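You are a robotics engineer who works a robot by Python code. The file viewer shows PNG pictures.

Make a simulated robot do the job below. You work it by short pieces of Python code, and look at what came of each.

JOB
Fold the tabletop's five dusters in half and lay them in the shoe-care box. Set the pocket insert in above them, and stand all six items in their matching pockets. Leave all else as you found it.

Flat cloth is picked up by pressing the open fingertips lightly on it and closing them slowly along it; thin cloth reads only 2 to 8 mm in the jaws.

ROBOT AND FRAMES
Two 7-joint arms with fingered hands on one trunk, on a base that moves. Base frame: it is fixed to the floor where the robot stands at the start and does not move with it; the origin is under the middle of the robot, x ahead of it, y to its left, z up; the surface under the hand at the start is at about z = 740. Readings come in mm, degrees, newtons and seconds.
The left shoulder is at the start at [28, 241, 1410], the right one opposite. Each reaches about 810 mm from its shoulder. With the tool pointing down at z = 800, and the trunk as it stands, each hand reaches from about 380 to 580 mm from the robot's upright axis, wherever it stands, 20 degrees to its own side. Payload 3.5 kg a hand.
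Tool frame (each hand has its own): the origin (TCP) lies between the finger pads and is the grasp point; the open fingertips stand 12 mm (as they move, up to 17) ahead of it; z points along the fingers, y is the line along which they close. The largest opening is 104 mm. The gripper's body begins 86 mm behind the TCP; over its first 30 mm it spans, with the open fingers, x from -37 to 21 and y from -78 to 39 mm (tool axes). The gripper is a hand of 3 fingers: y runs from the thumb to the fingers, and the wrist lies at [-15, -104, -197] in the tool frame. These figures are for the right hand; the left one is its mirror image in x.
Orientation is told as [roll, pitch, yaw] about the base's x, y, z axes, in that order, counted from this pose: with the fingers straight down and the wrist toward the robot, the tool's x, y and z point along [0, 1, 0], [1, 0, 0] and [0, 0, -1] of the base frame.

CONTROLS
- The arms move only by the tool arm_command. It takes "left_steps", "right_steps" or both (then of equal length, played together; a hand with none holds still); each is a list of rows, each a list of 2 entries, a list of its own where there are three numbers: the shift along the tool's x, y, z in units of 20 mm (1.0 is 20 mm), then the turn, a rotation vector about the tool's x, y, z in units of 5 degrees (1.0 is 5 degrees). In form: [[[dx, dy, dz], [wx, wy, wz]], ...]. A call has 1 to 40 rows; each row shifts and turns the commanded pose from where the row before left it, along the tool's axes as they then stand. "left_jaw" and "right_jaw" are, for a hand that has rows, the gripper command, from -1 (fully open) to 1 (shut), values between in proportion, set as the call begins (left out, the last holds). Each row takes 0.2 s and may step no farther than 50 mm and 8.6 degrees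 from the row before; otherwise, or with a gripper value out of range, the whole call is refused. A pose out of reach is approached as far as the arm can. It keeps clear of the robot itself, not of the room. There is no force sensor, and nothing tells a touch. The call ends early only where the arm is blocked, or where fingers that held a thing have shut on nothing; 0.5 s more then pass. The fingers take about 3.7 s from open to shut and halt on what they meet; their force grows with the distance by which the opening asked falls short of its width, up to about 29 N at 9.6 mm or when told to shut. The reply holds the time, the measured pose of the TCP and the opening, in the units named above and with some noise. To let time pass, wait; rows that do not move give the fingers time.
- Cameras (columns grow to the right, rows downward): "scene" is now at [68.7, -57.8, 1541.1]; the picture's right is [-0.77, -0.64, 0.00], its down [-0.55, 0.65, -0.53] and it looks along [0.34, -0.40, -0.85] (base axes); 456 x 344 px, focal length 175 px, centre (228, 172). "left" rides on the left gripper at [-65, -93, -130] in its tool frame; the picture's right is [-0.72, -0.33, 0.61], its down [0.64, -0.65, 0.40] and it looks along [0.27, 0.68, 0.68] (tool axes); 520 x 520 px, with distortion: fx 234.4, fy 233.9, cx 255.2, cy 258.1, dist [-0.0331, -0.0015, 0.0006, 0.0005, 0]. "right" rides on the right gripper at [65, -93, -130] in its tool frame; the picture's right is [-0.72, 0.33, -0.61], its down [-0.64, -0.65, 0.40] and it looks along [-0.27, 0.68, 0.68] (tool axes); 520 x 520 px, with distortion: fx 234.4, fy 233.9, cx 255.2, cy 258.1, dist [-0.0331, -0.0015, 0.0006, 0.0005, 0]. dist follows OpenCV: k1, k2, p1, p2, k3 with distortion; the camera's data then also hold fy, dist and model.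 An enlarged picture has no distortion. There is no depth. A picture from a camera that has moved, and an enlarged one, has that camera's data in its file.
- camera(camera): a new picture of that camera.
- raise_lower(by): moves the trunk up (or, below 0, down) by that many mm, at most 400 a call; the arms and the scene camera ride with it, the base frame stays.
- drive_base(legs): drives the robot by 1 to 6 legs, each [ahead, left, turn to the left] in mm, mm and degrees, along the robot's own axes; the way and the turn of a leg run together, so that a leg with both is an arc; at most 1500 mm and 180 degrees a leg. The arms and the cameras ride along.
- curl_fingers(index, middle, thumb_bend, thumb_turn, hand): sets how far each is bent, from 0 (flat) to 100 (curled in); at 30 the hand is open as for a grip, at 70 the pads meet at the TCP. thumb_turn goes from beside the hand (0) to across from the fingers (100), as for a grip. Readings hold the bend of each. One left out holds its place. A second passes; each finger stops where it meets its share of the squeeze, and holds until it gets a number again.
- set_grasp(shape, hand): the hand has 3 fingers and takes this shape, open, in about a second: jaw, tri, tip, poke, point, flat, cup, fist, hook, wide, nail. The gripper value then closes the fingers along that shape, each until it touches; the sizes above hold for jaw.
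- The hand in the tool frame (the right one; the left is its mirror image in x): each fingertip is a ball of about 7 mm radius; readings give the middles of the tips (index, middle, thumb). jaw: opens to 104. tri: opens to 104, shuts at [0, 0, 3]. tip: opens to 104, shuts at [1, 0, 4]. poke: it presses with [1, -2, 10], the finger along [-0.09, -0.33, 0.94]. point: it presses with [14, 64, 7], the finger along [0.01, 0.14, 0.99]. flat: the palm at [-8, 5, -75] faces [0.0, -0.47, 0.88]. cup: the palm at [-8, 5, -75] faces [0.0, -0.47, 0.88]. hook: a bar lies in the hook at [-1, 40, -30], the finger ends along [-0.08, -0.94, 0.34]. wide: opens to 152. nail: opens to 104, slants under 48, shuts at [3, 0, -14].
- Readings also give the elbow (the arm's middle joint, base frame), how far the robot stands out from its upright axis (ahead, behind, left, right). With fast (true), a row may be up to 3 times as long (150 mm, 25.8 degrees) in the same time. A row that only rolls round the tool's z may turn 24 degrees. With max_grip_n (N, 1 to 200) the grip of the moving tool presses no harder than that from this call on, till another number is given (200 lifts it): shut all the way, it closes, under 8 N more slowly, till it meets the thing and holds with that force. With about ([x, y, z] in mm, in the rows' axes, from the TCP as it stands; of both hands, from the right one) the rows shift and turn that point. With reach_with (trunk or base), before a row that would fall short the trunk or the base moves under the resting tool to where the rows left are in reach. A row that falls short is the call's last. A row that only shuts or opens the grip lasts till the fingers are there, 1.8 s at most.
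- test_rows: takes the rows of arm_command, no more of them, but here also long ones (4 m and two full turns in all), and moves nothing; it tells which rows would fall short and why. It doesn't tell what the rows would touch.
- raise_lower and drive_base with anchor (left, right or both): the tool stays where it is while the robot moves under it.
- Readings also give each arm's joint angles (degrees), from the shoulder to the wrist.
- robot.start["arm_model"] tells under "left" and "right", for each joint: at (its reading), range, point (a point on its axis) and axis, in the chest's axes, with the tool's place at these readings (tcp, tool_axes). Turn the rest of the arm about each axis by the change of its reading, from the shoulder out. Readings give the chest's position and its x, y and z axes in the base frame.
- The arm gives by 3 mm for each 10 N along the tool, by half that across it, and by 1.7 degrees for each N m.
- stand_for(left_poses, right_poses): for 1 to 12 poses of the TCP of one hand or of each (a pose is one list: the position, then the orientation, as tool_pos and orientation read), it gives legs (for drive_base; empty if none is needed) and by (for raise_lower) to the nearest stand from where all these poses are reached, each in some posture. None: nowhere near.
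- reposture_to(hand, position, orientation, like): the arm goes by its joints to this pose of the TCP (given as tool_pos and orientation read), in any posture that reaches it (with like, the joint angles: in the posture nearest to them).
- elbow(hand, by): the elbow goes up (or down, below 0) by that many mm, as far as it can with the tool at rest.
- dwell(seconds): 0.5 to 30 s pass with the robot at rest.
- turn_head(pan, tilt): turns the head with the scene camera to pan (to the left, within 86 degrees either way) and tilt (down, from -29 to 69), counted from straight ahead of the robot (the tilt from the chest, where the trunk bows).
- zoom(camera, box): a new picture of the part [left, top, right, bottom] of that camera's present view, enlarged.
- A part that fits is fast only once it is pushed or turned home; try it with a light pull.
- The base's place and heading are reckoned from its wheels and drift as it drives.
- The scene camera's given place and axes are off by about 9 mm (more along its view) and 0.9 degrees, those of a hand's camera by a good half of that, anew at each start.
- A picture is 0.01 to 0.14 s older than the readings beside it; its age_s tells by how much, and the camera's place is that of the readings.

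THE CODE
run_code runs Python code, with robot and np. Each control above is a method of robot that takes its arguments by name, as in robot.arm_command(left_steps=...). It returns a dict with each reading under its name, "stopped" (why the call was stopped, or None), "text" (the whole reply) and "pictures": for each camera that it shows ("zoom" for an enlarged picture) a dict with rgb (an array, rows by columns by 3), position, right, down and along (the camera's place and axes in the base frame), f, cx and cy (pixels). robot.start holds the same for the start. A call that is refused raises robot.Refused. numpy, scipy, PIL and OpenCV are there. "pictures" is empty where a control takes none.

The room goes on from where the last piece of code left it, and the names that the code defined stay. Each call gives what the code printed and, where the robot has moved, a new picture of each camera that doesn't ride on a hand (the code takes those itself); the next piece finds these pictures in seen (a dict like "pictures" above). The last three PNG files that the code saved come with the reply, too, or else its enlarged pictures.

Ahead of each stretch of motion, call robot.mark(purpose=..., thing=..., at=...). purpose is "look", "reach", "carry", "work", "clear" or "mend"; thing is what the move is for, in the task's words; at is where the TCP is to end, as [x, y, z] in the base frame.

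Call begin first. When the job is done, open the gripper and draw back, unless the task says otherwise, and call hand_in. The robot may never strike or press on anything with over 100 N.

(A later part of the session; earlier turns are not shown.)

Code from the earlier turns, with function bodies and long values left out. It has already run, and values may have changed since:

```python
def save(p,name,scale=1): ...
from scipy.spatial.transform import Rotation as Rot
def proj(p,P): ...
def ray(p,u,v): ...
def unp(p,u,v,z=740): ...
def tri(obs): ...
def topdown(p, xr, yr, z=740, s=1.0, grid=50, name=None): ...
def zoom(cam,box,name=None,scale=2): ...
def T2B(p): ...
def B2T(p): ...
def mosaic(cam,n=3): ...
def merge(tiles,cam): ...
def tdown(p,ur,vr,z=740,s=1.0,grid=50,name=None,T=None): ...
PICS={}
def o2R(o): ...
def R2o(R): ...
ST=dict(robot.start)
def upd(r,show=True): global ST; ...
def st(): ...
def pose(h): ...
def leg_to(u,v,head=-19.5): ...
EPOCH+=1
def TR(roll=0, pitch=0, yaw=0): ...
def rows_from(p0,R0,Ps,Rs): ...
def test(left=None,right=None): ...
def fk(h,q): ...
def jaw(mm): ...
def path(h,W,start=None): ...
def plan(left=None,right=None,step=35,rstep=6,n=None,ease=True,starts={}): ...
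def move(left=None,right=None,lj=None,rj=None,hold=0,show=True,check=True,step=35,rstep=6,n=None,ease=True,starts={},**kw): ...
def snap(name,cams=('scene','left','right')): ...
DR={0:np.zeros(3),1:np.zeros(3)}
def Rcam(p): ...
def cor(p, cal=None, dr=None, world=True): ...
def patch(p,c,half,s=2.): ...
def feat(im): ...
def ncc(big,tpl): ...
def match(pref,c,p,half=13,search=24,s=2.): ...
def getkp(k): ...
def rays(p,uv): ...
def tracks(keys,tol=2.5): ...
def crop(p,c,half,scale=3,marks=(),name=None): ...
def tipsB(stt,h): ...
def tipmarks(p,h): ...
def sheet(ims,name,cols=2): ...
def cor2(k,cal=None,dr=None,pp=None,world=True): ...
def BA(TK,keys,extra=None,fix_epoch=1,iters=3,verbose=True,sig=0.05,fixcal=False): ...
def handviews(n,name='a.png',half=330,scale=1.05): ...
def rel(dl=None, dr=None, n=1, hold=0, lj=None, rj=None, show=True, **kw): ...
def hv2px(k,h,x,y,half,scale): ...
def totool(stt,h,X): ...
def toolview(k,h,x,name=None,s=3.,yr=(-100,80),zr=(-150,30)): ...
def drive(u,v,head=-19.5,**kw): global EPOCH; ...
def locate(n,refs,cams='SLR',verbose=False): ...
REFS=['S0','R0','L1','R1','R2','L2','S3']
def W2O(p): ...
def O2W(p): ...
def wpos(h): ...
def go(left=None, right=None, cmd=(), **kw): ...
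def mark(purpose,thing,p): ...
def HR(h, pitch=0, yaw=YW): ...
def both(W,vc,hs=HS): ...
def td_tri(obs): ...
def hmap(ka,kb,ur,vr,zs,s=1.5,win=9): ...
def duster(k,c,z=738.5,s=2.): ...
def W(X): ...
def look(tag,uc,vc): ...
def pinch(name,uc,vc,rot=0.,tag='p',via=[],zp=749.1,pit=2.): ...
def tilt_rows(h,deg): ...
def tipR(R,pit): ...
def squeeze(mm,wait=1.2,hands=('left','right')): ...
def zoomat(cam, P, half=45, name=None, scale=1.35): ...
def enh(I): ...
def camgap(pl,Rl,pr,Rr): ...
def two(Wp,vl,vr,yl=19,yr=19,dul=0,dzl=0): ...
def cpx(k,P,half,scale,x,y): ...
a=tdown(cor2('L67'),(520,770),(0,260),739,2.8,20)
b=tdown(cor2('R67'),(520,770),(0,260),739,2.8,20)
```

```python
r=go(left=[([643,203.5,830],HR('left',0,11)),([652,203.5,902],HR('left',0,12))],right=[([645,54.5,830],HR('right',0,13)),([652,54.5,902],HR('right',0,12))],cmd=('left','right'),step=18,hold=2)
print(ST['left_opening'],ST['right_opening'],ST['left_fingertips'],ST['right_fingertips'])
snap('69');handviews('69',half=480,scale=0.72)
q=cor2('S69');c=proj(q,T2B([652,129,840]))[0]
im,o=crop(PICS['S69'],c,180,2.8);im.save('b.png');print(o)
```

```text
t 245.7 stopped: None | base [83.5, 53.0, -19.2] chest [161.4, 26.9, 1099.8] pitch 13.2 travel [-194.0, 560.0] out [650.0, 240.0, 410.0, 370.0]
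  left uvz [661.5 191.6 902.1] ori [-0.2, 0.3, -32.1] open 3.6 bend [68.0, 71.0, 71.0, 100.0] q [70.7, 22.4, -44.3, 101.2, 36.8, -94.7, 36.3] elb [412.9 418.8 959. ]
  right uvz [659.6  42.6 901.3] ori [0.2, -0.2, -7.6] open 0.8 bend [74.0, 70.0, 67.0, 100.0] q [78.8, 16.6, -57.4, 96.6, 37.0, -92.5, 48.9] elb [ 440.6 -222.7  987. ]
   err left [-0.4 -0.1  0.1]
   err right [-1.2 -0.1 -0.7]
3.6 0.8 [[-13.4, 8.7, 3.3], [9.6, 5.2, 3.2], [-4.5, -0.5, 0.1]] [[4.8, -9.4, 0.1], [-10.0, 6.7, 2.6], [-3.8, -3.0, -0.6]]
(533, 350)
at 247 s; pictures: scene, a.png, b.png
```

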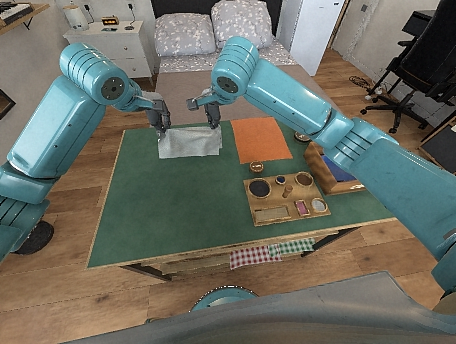

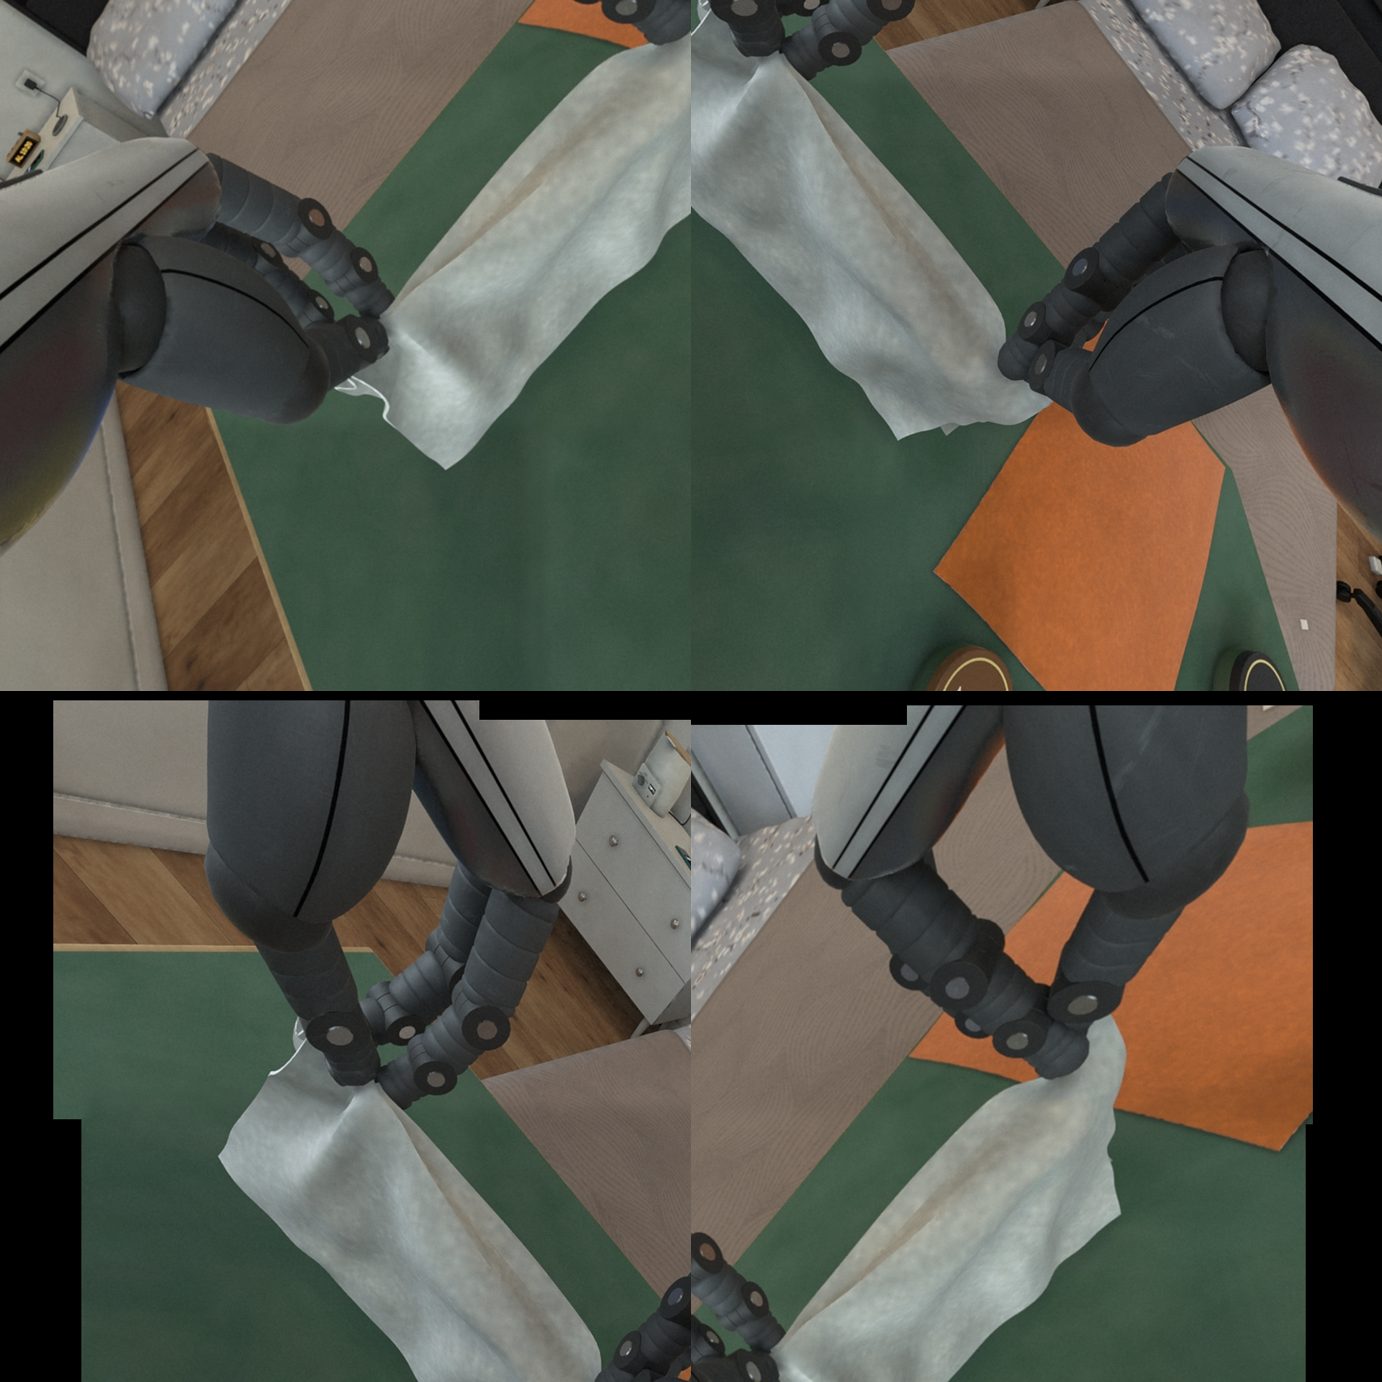

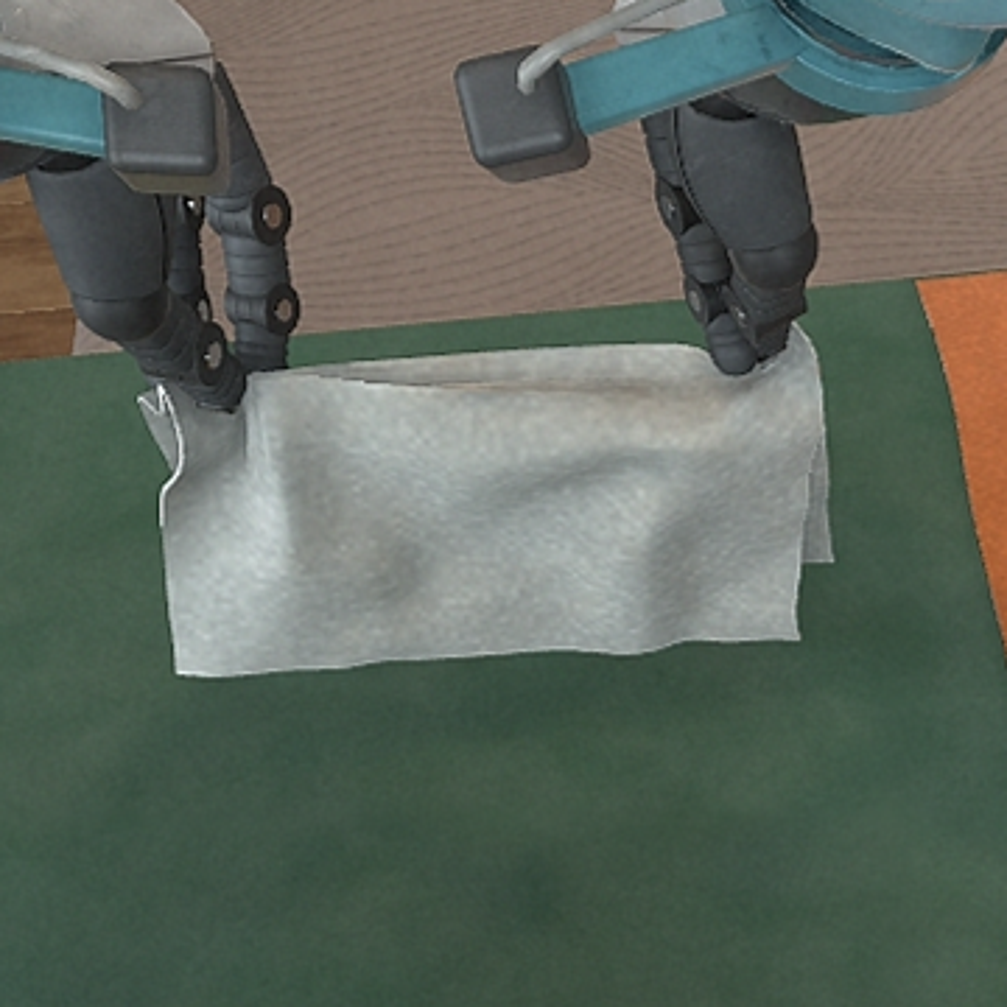

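```python
def sp(k,o,sc,x,y): return (cor2(k),o[0]+x/sc-.5,o[1]+y/sc-.5)
o=(533,350)
X,r=tri([hv2px('L69','left',446,469,480,0.72),hv2px('R69','left',219,1156-691,480,0.72),sp('S69',o,2.8,176,673)]);print('near-left',B2T(X),r)
X,r=tri([hv2px('R69','right',898-691,440,480,0.72),hv2px('L69','right',1120-691,1214-691,480,0.72),sp('S69',o,2.8,800,639)]);print('near-right',B2T(X),r)
X,r=tri([hv2px('R69','right',946-691,435,480,0.72),sp('S69',o,2.8,834,561)]);print('far-right',B2T(X),r)
print(REFS,EPOCH,DR[EPOCH])
```

```text
near-left [638.  237.  797.7] [0.6 0.4 0.9]
near-right [640.3  42.9 778.4] [0.1 0.1 0. ]
far-right [650.6  30.3 802. ] [0.7 0.7]
['S0', 'R0', 'L1', 'R1', 'R2', 'L2', 'S3'] 7 [-9.   7.5  0.4]
at 247 s; pictures: none, as the robot has not moved
```

```python
print(O2W(B2T(ST['robot x, y, heading'][:2]+[0])))
def testW(left,right):
    Z=Rot.from_rotvec([0,0,-np.radians(DR[EPOCH][2])]).as_matrix()
    cv=lambda W: None if W is None else [(W2O(p),Z@R) for p,R in W]
    return test(cv(left),cv(right))['text'].split('\nleft fingertips')[0].split('\nright fingertips')[0][:600]
for rv in(-250,-280,-310):
    sh=88-rv
    lay=both([(652,902,0),(598,878,0),(545,836,-3),(522,808,-5),(512,790,-5),(520,860,0)],-406.5+sh,74.5)
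    print(rv,'lay',testW(**lay))
    org=both([(700,850,0),(744.5,750,0),(700,900,0)],-136+sh)
    print(rv,'orange',testW(**org))
```

```text
[52.  85.3  0. ]
-250 lay every row is in reach
-250 orange every row is in reach
-280 lay every row is in reach
-280 orange every row is in reach
-310 lay every row is in reach
-310 orange right hand would fall short: row 2 (row 2: joint 2 at its end (1 is at the shoulder); short by 19.0 mm and 0.0 degrees; the last pose is in reach with the trunk moved by -100.0 mm; with reach_with the robot looks for a place from which the rows are in reach)
at 247 s; pictures: scene
```

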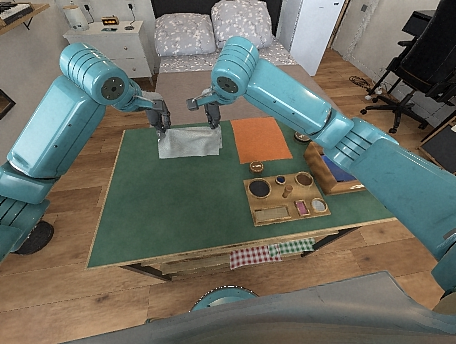

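```python
mark('carry','white duster',[660,-216,902])
r=drive(69,-268)
print(ST['left_opening'],ST['right_opening'])
snap('70')
locate('70',REFS+['S7','S17'])
print(wpos('left'),wpos('right'),O2W(B2T(ST['robot x, y, heading'][:2]+[0])))
tdown(cor2('S70'),(380,780),(-640,-40),810,2.0,50,name='b.png')
handviews('70',half=480,scale=0.72)
```

```text
t 249.4 stopped: None | base [-24.4, -272.9, -19.1] chest [51.4, -299.3, 1099.8] pitch 13.2 travel [-194.0, 560.0] out [650.0, 240.0, 410.0, 370.0]
  left uvz [ 667.8 -156.9  901.8] ori [-0.2, 0.3, -32.6] open 3.6 bend [68.0, 71.0, 71.0, 100.0] q [70.6, 22.4, -44.3, 101.1, 36.7, -94.6, 36.3] elb [419.9  72.3 959. ]
  right uvz [ 664.5 -306.   901. ] ori [0.1, -0.3, -8.1] open 0.8 bend [74.0, 70.0, 67.0, 100.0] q [78.8, 16.7, -57.4, 96.6, 37.0, -92.4, 48.9] elb [ 443.2 -568.7  987. ]
base uv [  68.1 -265.4    0. ]
3.6 0.8
drift [-3.99, 5.7, 0.42] Counter({'S70': 658, 'R70': 619, 'L70': 471}) med deg 0.008 
[ 663.  -146.8  901.8] [ 660.8 -296.   901. ] [  64.1 -259.7    0. ]
at 250 s; pictures: scene, b.png, a.png
```

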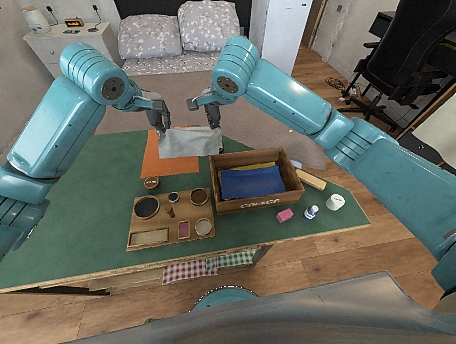

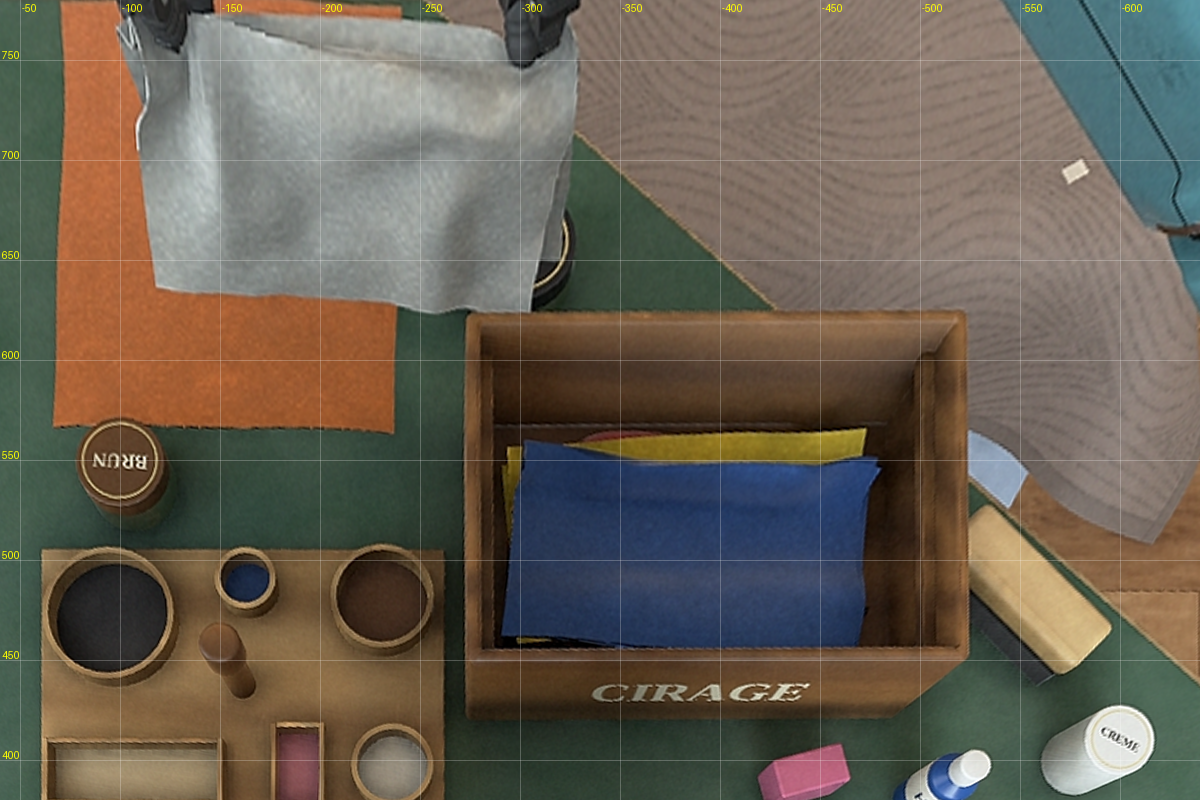

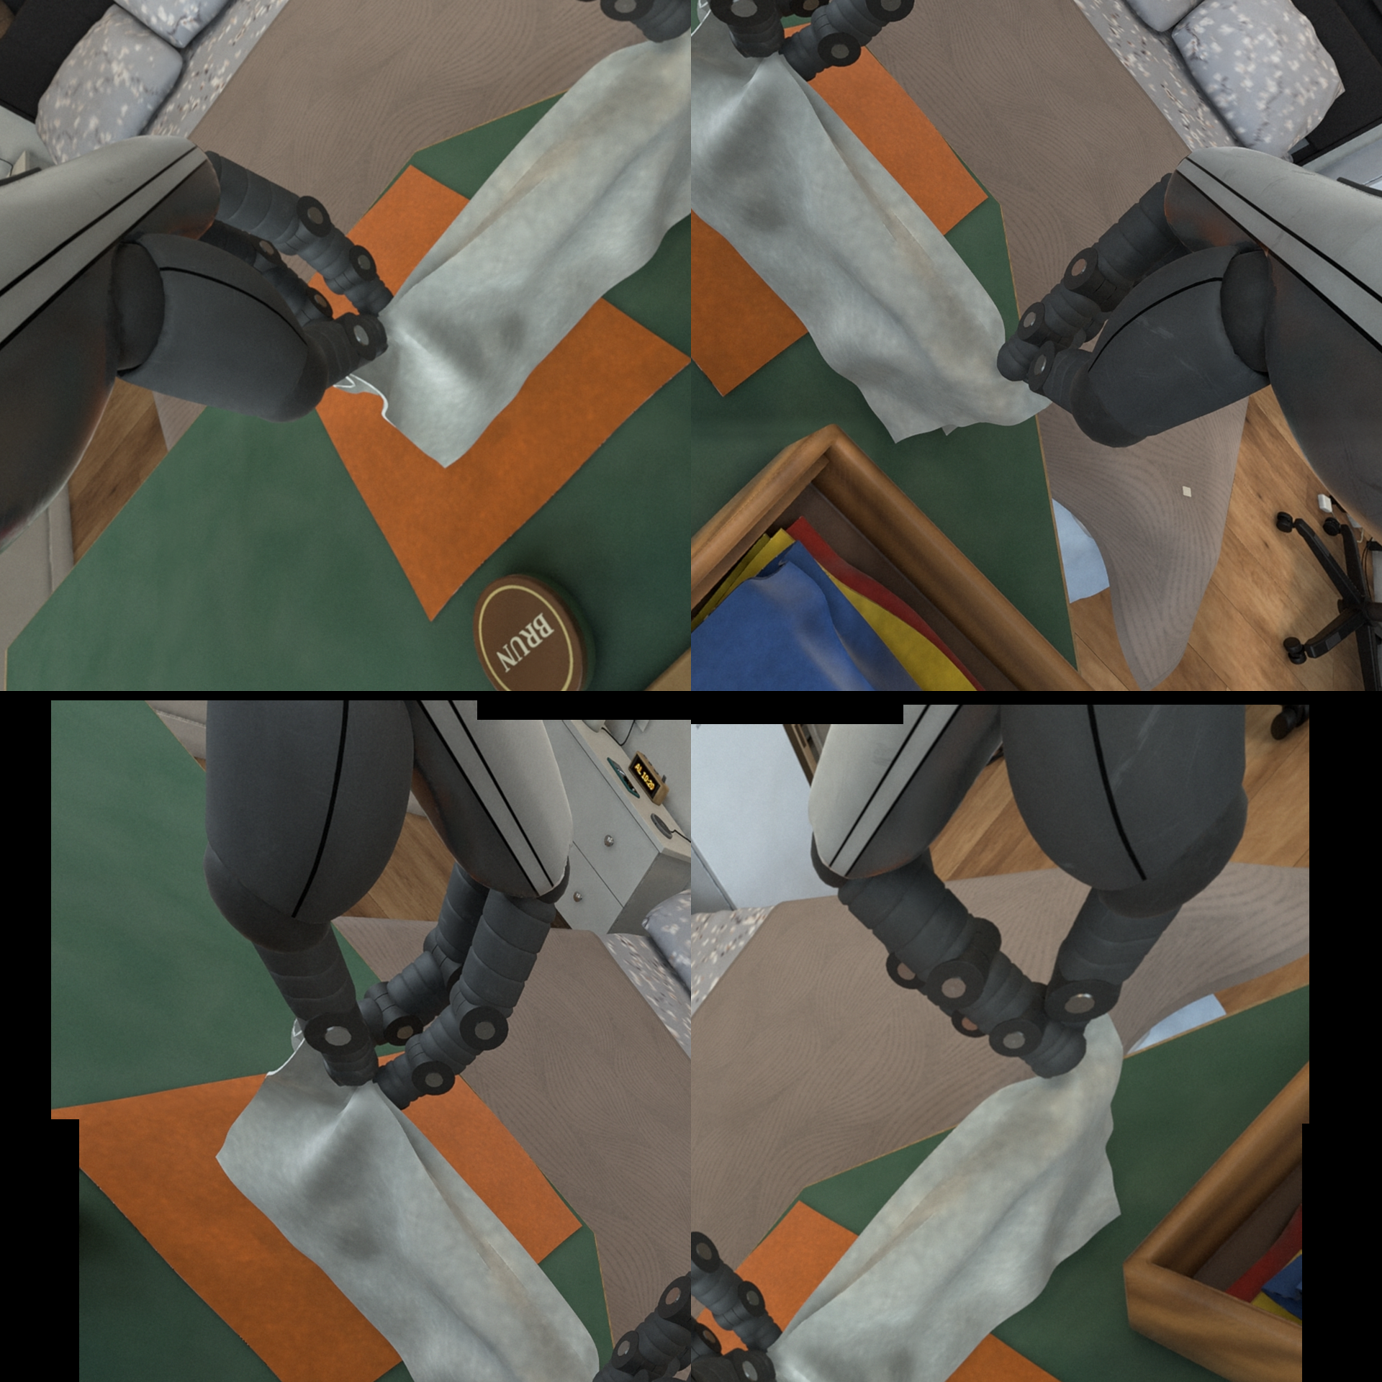

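```python
VW=-404.5
mark('carry','white duster',[509,VW,797])
def bothv(Wp,hs): 
    return dict(left=[([u,v+hs,z],HR('left',p)) for u,v,z,p in Wp],right=[([u,v-hs,z],HR('right',p)) for u,v,z,p in Wp])
Wp=[(655,-300,930,6),(632,-385,942,10),(612,VW,938,10),(609,VW,895,6),(594,VW,868,2),(552,VW,833,-2)]
r=go(**bothv(Wp,74.5),step=20)
print(wpos('left'),wpos('right'),ST['left_opening'],ST['right_opening'])
snap('71');handviews('71',half=480,scale=0.72)
tdown(cor2('S71'),(420,720),(-560,-240),770,3.0,50,name='b.png')
```

```text
t 254.1 stopped: None | base [-24.5, -273.4, -19.1] chest [51.3, -299.7, 1099.8] pitch 13.2 travel [-194.0, 560.0] out [540.0, 240.0, 300.0, 550.0]
  left uvz [ 555.3 -339.7  832.7] ori [-0.3, 2.1, -31.8] open 1.2 bend [65.0, 70.0, 74.0, 100.0] q [69.5, 1.6, -68.4, 101.8, 24.1, -100.6, 64.4] elb [424.9 -43.7 936. ]
  right uvz [ 554.1 -488.8  832.9] ori [0.3, 2.2, -8.1] open 0.8 bend [74.0, 70.0, 67.0, 100.0] q [54.5, 56.4, -46.5, 129.2, 44.9, -81.4, 47.4] elb [ 304.2 -745.2  970. ]
   err left [-0.2 -0.5 -0.3]
   err right [-0.2 -0.5 -0.1]
[ 551.8 -330.5  832.7] [ 551.8 -479.5  832.9] 1.2 0.8
at 254 s; pictures: scene, a.png, b.png
```

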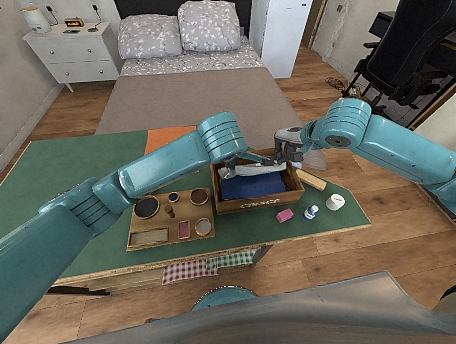

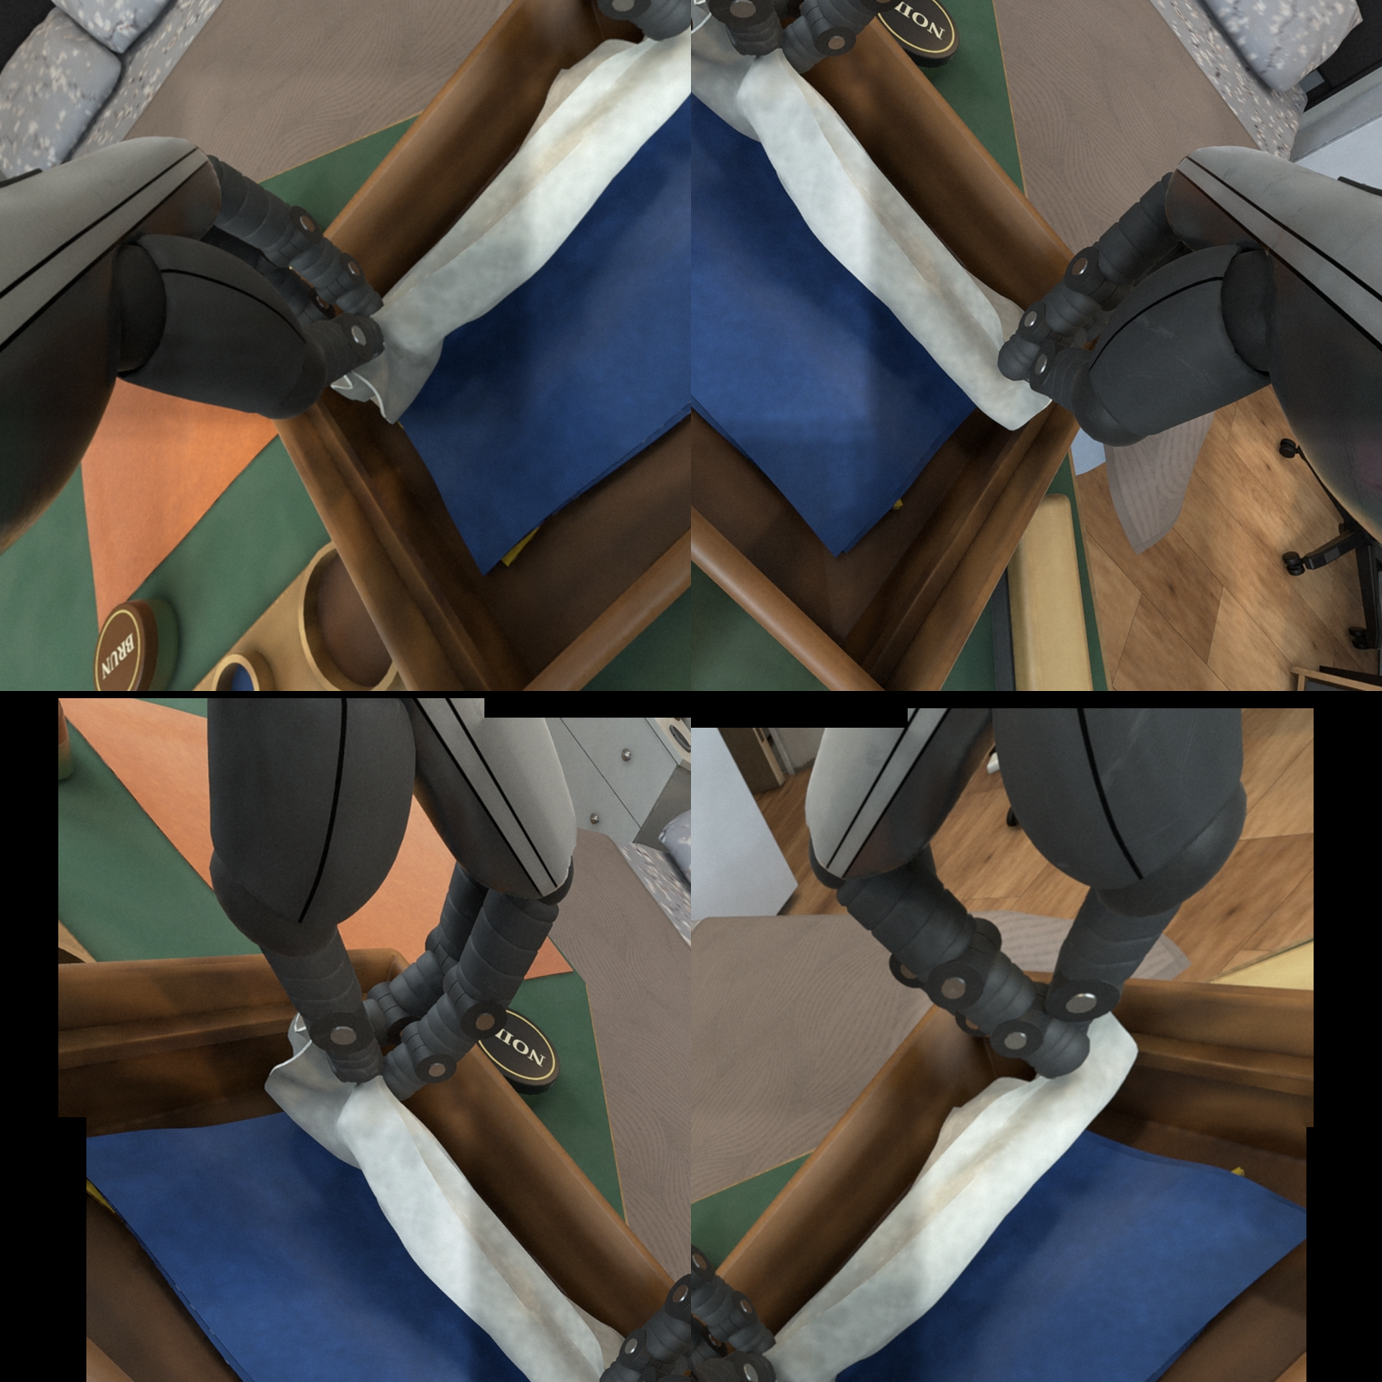

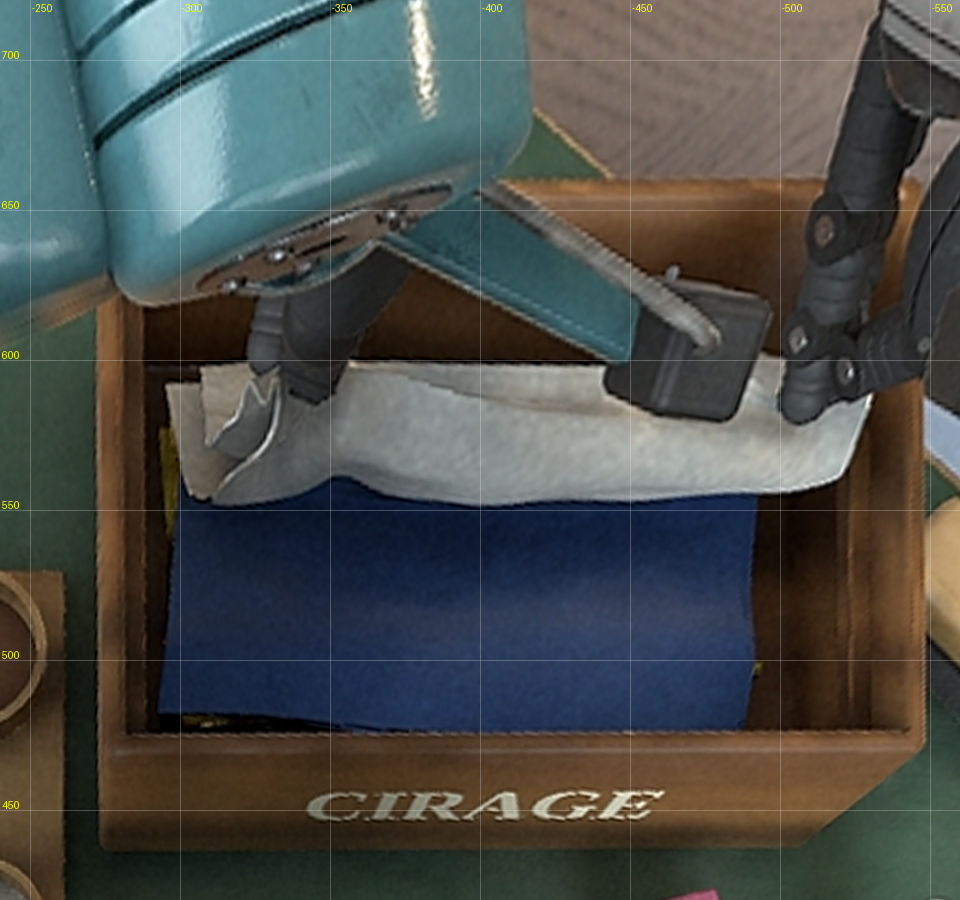

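```python
r=go(**bothv([(522,VW,811,-5),(509,VW,797,-5)],74.5),cmd=('left','right'),step=14)
print(wpos('left'),wpos('right'),ST['left_opening'],ST['right_opening'])
snap('72');handviews('72',half=480,scale=0.72)
a=tdown(cor2('L72'),(440,640),(-530,-270),775,2.8,20);b=tdown(cor2('R72'),(440,640),(-530,-270),775,2.8,20)
sheet([a,b],'c.png',2)
```

```text
t 255.8 stopped: None | base [-24.5, -273.4, -19.1] chest [51.2, -299.7, 1099.8] pitch 13.2 travel [-194.0, 560.0] out [500.0, 240.0, 300.0, 560.0]
  left uvz [ 512.4 -339.3  796.8] ori [-0.9, 4.8, -31.9] open 1.2 bend [65.0, 70.0, 74.0, 100.0] q [63.7, 2.5, -71.8, 106.5, 21.6, -102.1, 68.1] elb [407.5 -39.2 910. ]
  right uvz [ 511.3 -487.7  796.8] ori [1.1, 4.8, -8.0] open 0.8 bend [74.0, 70.0, 67.0, 100.0] q [47.0, 59.9, -48.1, 134.4, 41.0, -78.8, 51.5] elb [ 278.5 -756.4  965. ]
   err left [-0.1 -0.4 -0.2]
   err right [-0.1  0.2 -0.2]
[ 508.9 -330.4  796.8] [ 508.9 -478.8  796.8] 1.2 0.8
at 256 s; pictures: scene, a.png, c.png
```

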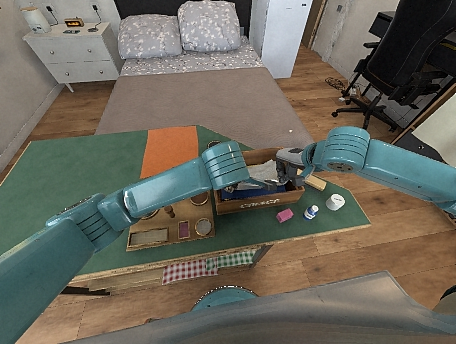

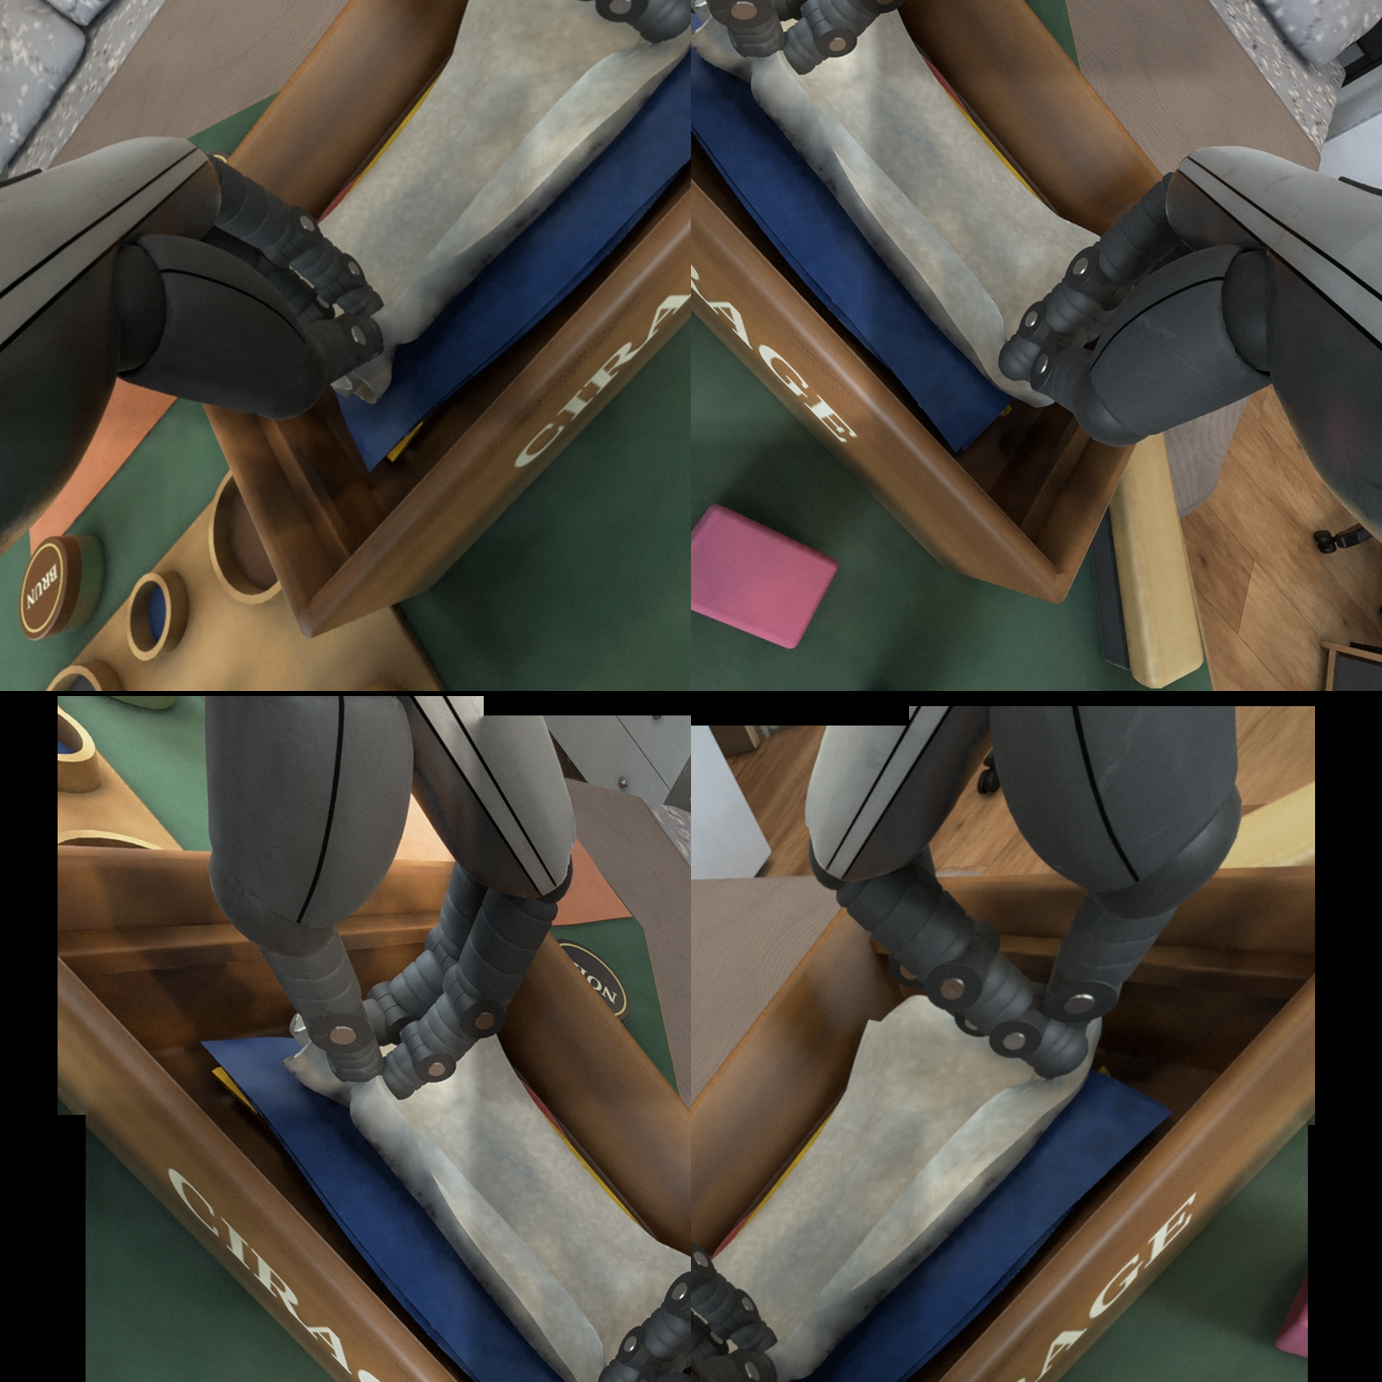

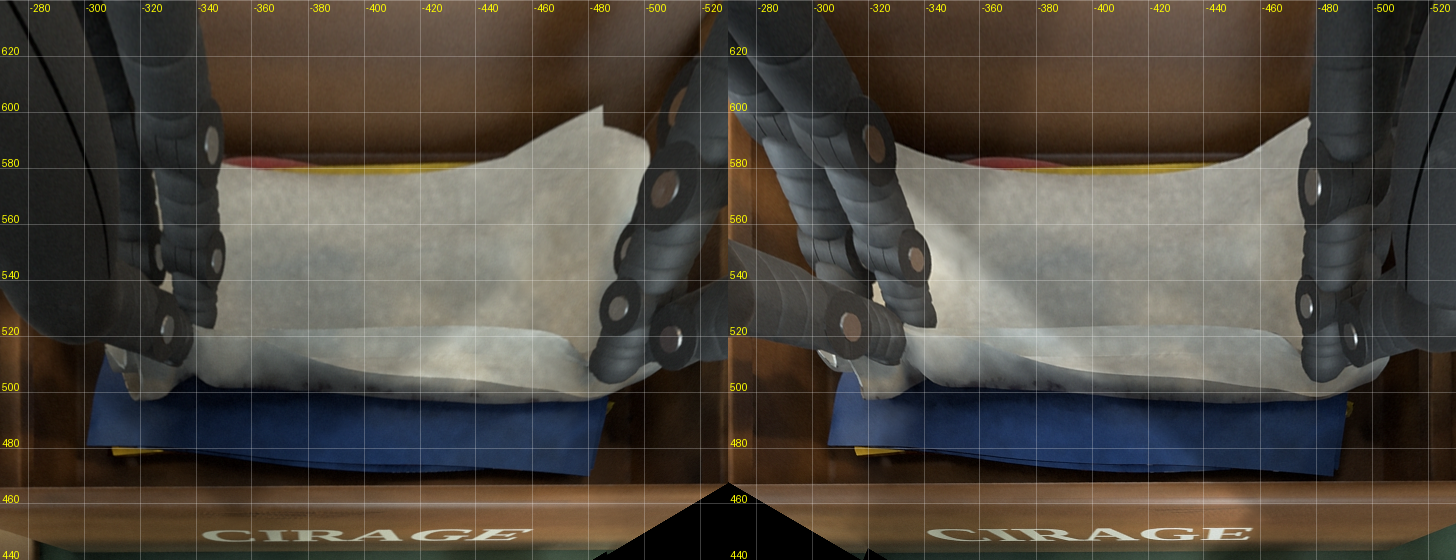

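```python
mark('clear','white duster',[560,VW,885])
r=go(**bothv([(509,VW,797.5,-5)],74.5),cmd=('left','right'),lj=jaw(26),rj=jaw(26),hold=4)
print(ST['left_opening'],ST['right_opening'])
r=go(**bothv([(510,VW,815,-4),(525,VW,850,0),(560,VW+8,885,0)],76),cmd=('left','right'),step=18)
snap('73');handviews('73',half=480,scale=0.72)
a=tdown(cor2('L73'),(440,640),(-530,-270),775,2.8,20);b=tdown(cor2('R73'),(440,640),(-530,-270),775,2.8,20)
sheet([a,b],'c.png',2)
tdown(cor2('S73'),(420,720),(-560,-240),775,3.0,50,name='b.png')
```

```text
t 257.9 stopped: None | base [-24.5, -273.4, -19.1] chest [51.3, -299.6, 1099.8] pitch 13.2 travel [-194.0, 560.0] out [510.0, 240.0, 300.0, 560.0]
  left uvz [ 512.3 -339.2  796.8] ori [-0.9, 4.8, -31.9] open 26.8 bend [60.0, 60.0, 59.0, 100.0] q [63.7, 2.4, -71.8, 106.5, 21.6, -102.1, 68.0] elb [407.5 -39.2 910. ]
  right uvz [ 511.5 -487.8  796.8] ori [1.1, 4.9, -8.0] open 26.0 bend [60.0, 60.0, 61.0, 100.0] q [47.0, 59.9, -48.0, 134.4, 41.1, -78.8, 51.5] elb [ 278.5 -756.4  965. ]
   err left [-0.1 -0.3 -0.7]
   err right [ 0.1  0.1 -0.7]
26.8 26.0
t 259.9 stopped: None | base [-24.5, -273.4, -19.1] chest [51.1, -299.5, 1100.5] pitch 13.1 travel [-194.0, 560.0] out [560.0, 240.0, 300.0, 550.0]
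  left uvz [ 563.9 -329.5  885. ] ori [-0.1, 0.1, -31.9] open 26.8 bend [60.0, 60.0, 59.0, 100.0] q [84.8, 5.7, -74.6, 104.6, 38.1, -98.8, 73.3] elb [ 457.8  -22.5 1008. ]
  right uvz [ 562.7 -482.1  885.5] ori [0.0, 0.2, -8.2] open 26.0 bend [60.0, 60.0, 61.0, 100.0] q [61.3, 54.1, -43.6, 130.2, 49.6, -88.3, 47.4] elb [ 325.3 -738.8  983. ]
   err left [0.4 0.4 0. ]
   err right [ 0.3 -0.3  0.5]
at 260 s; pictures: scene, a.png, c.png, b.png
```

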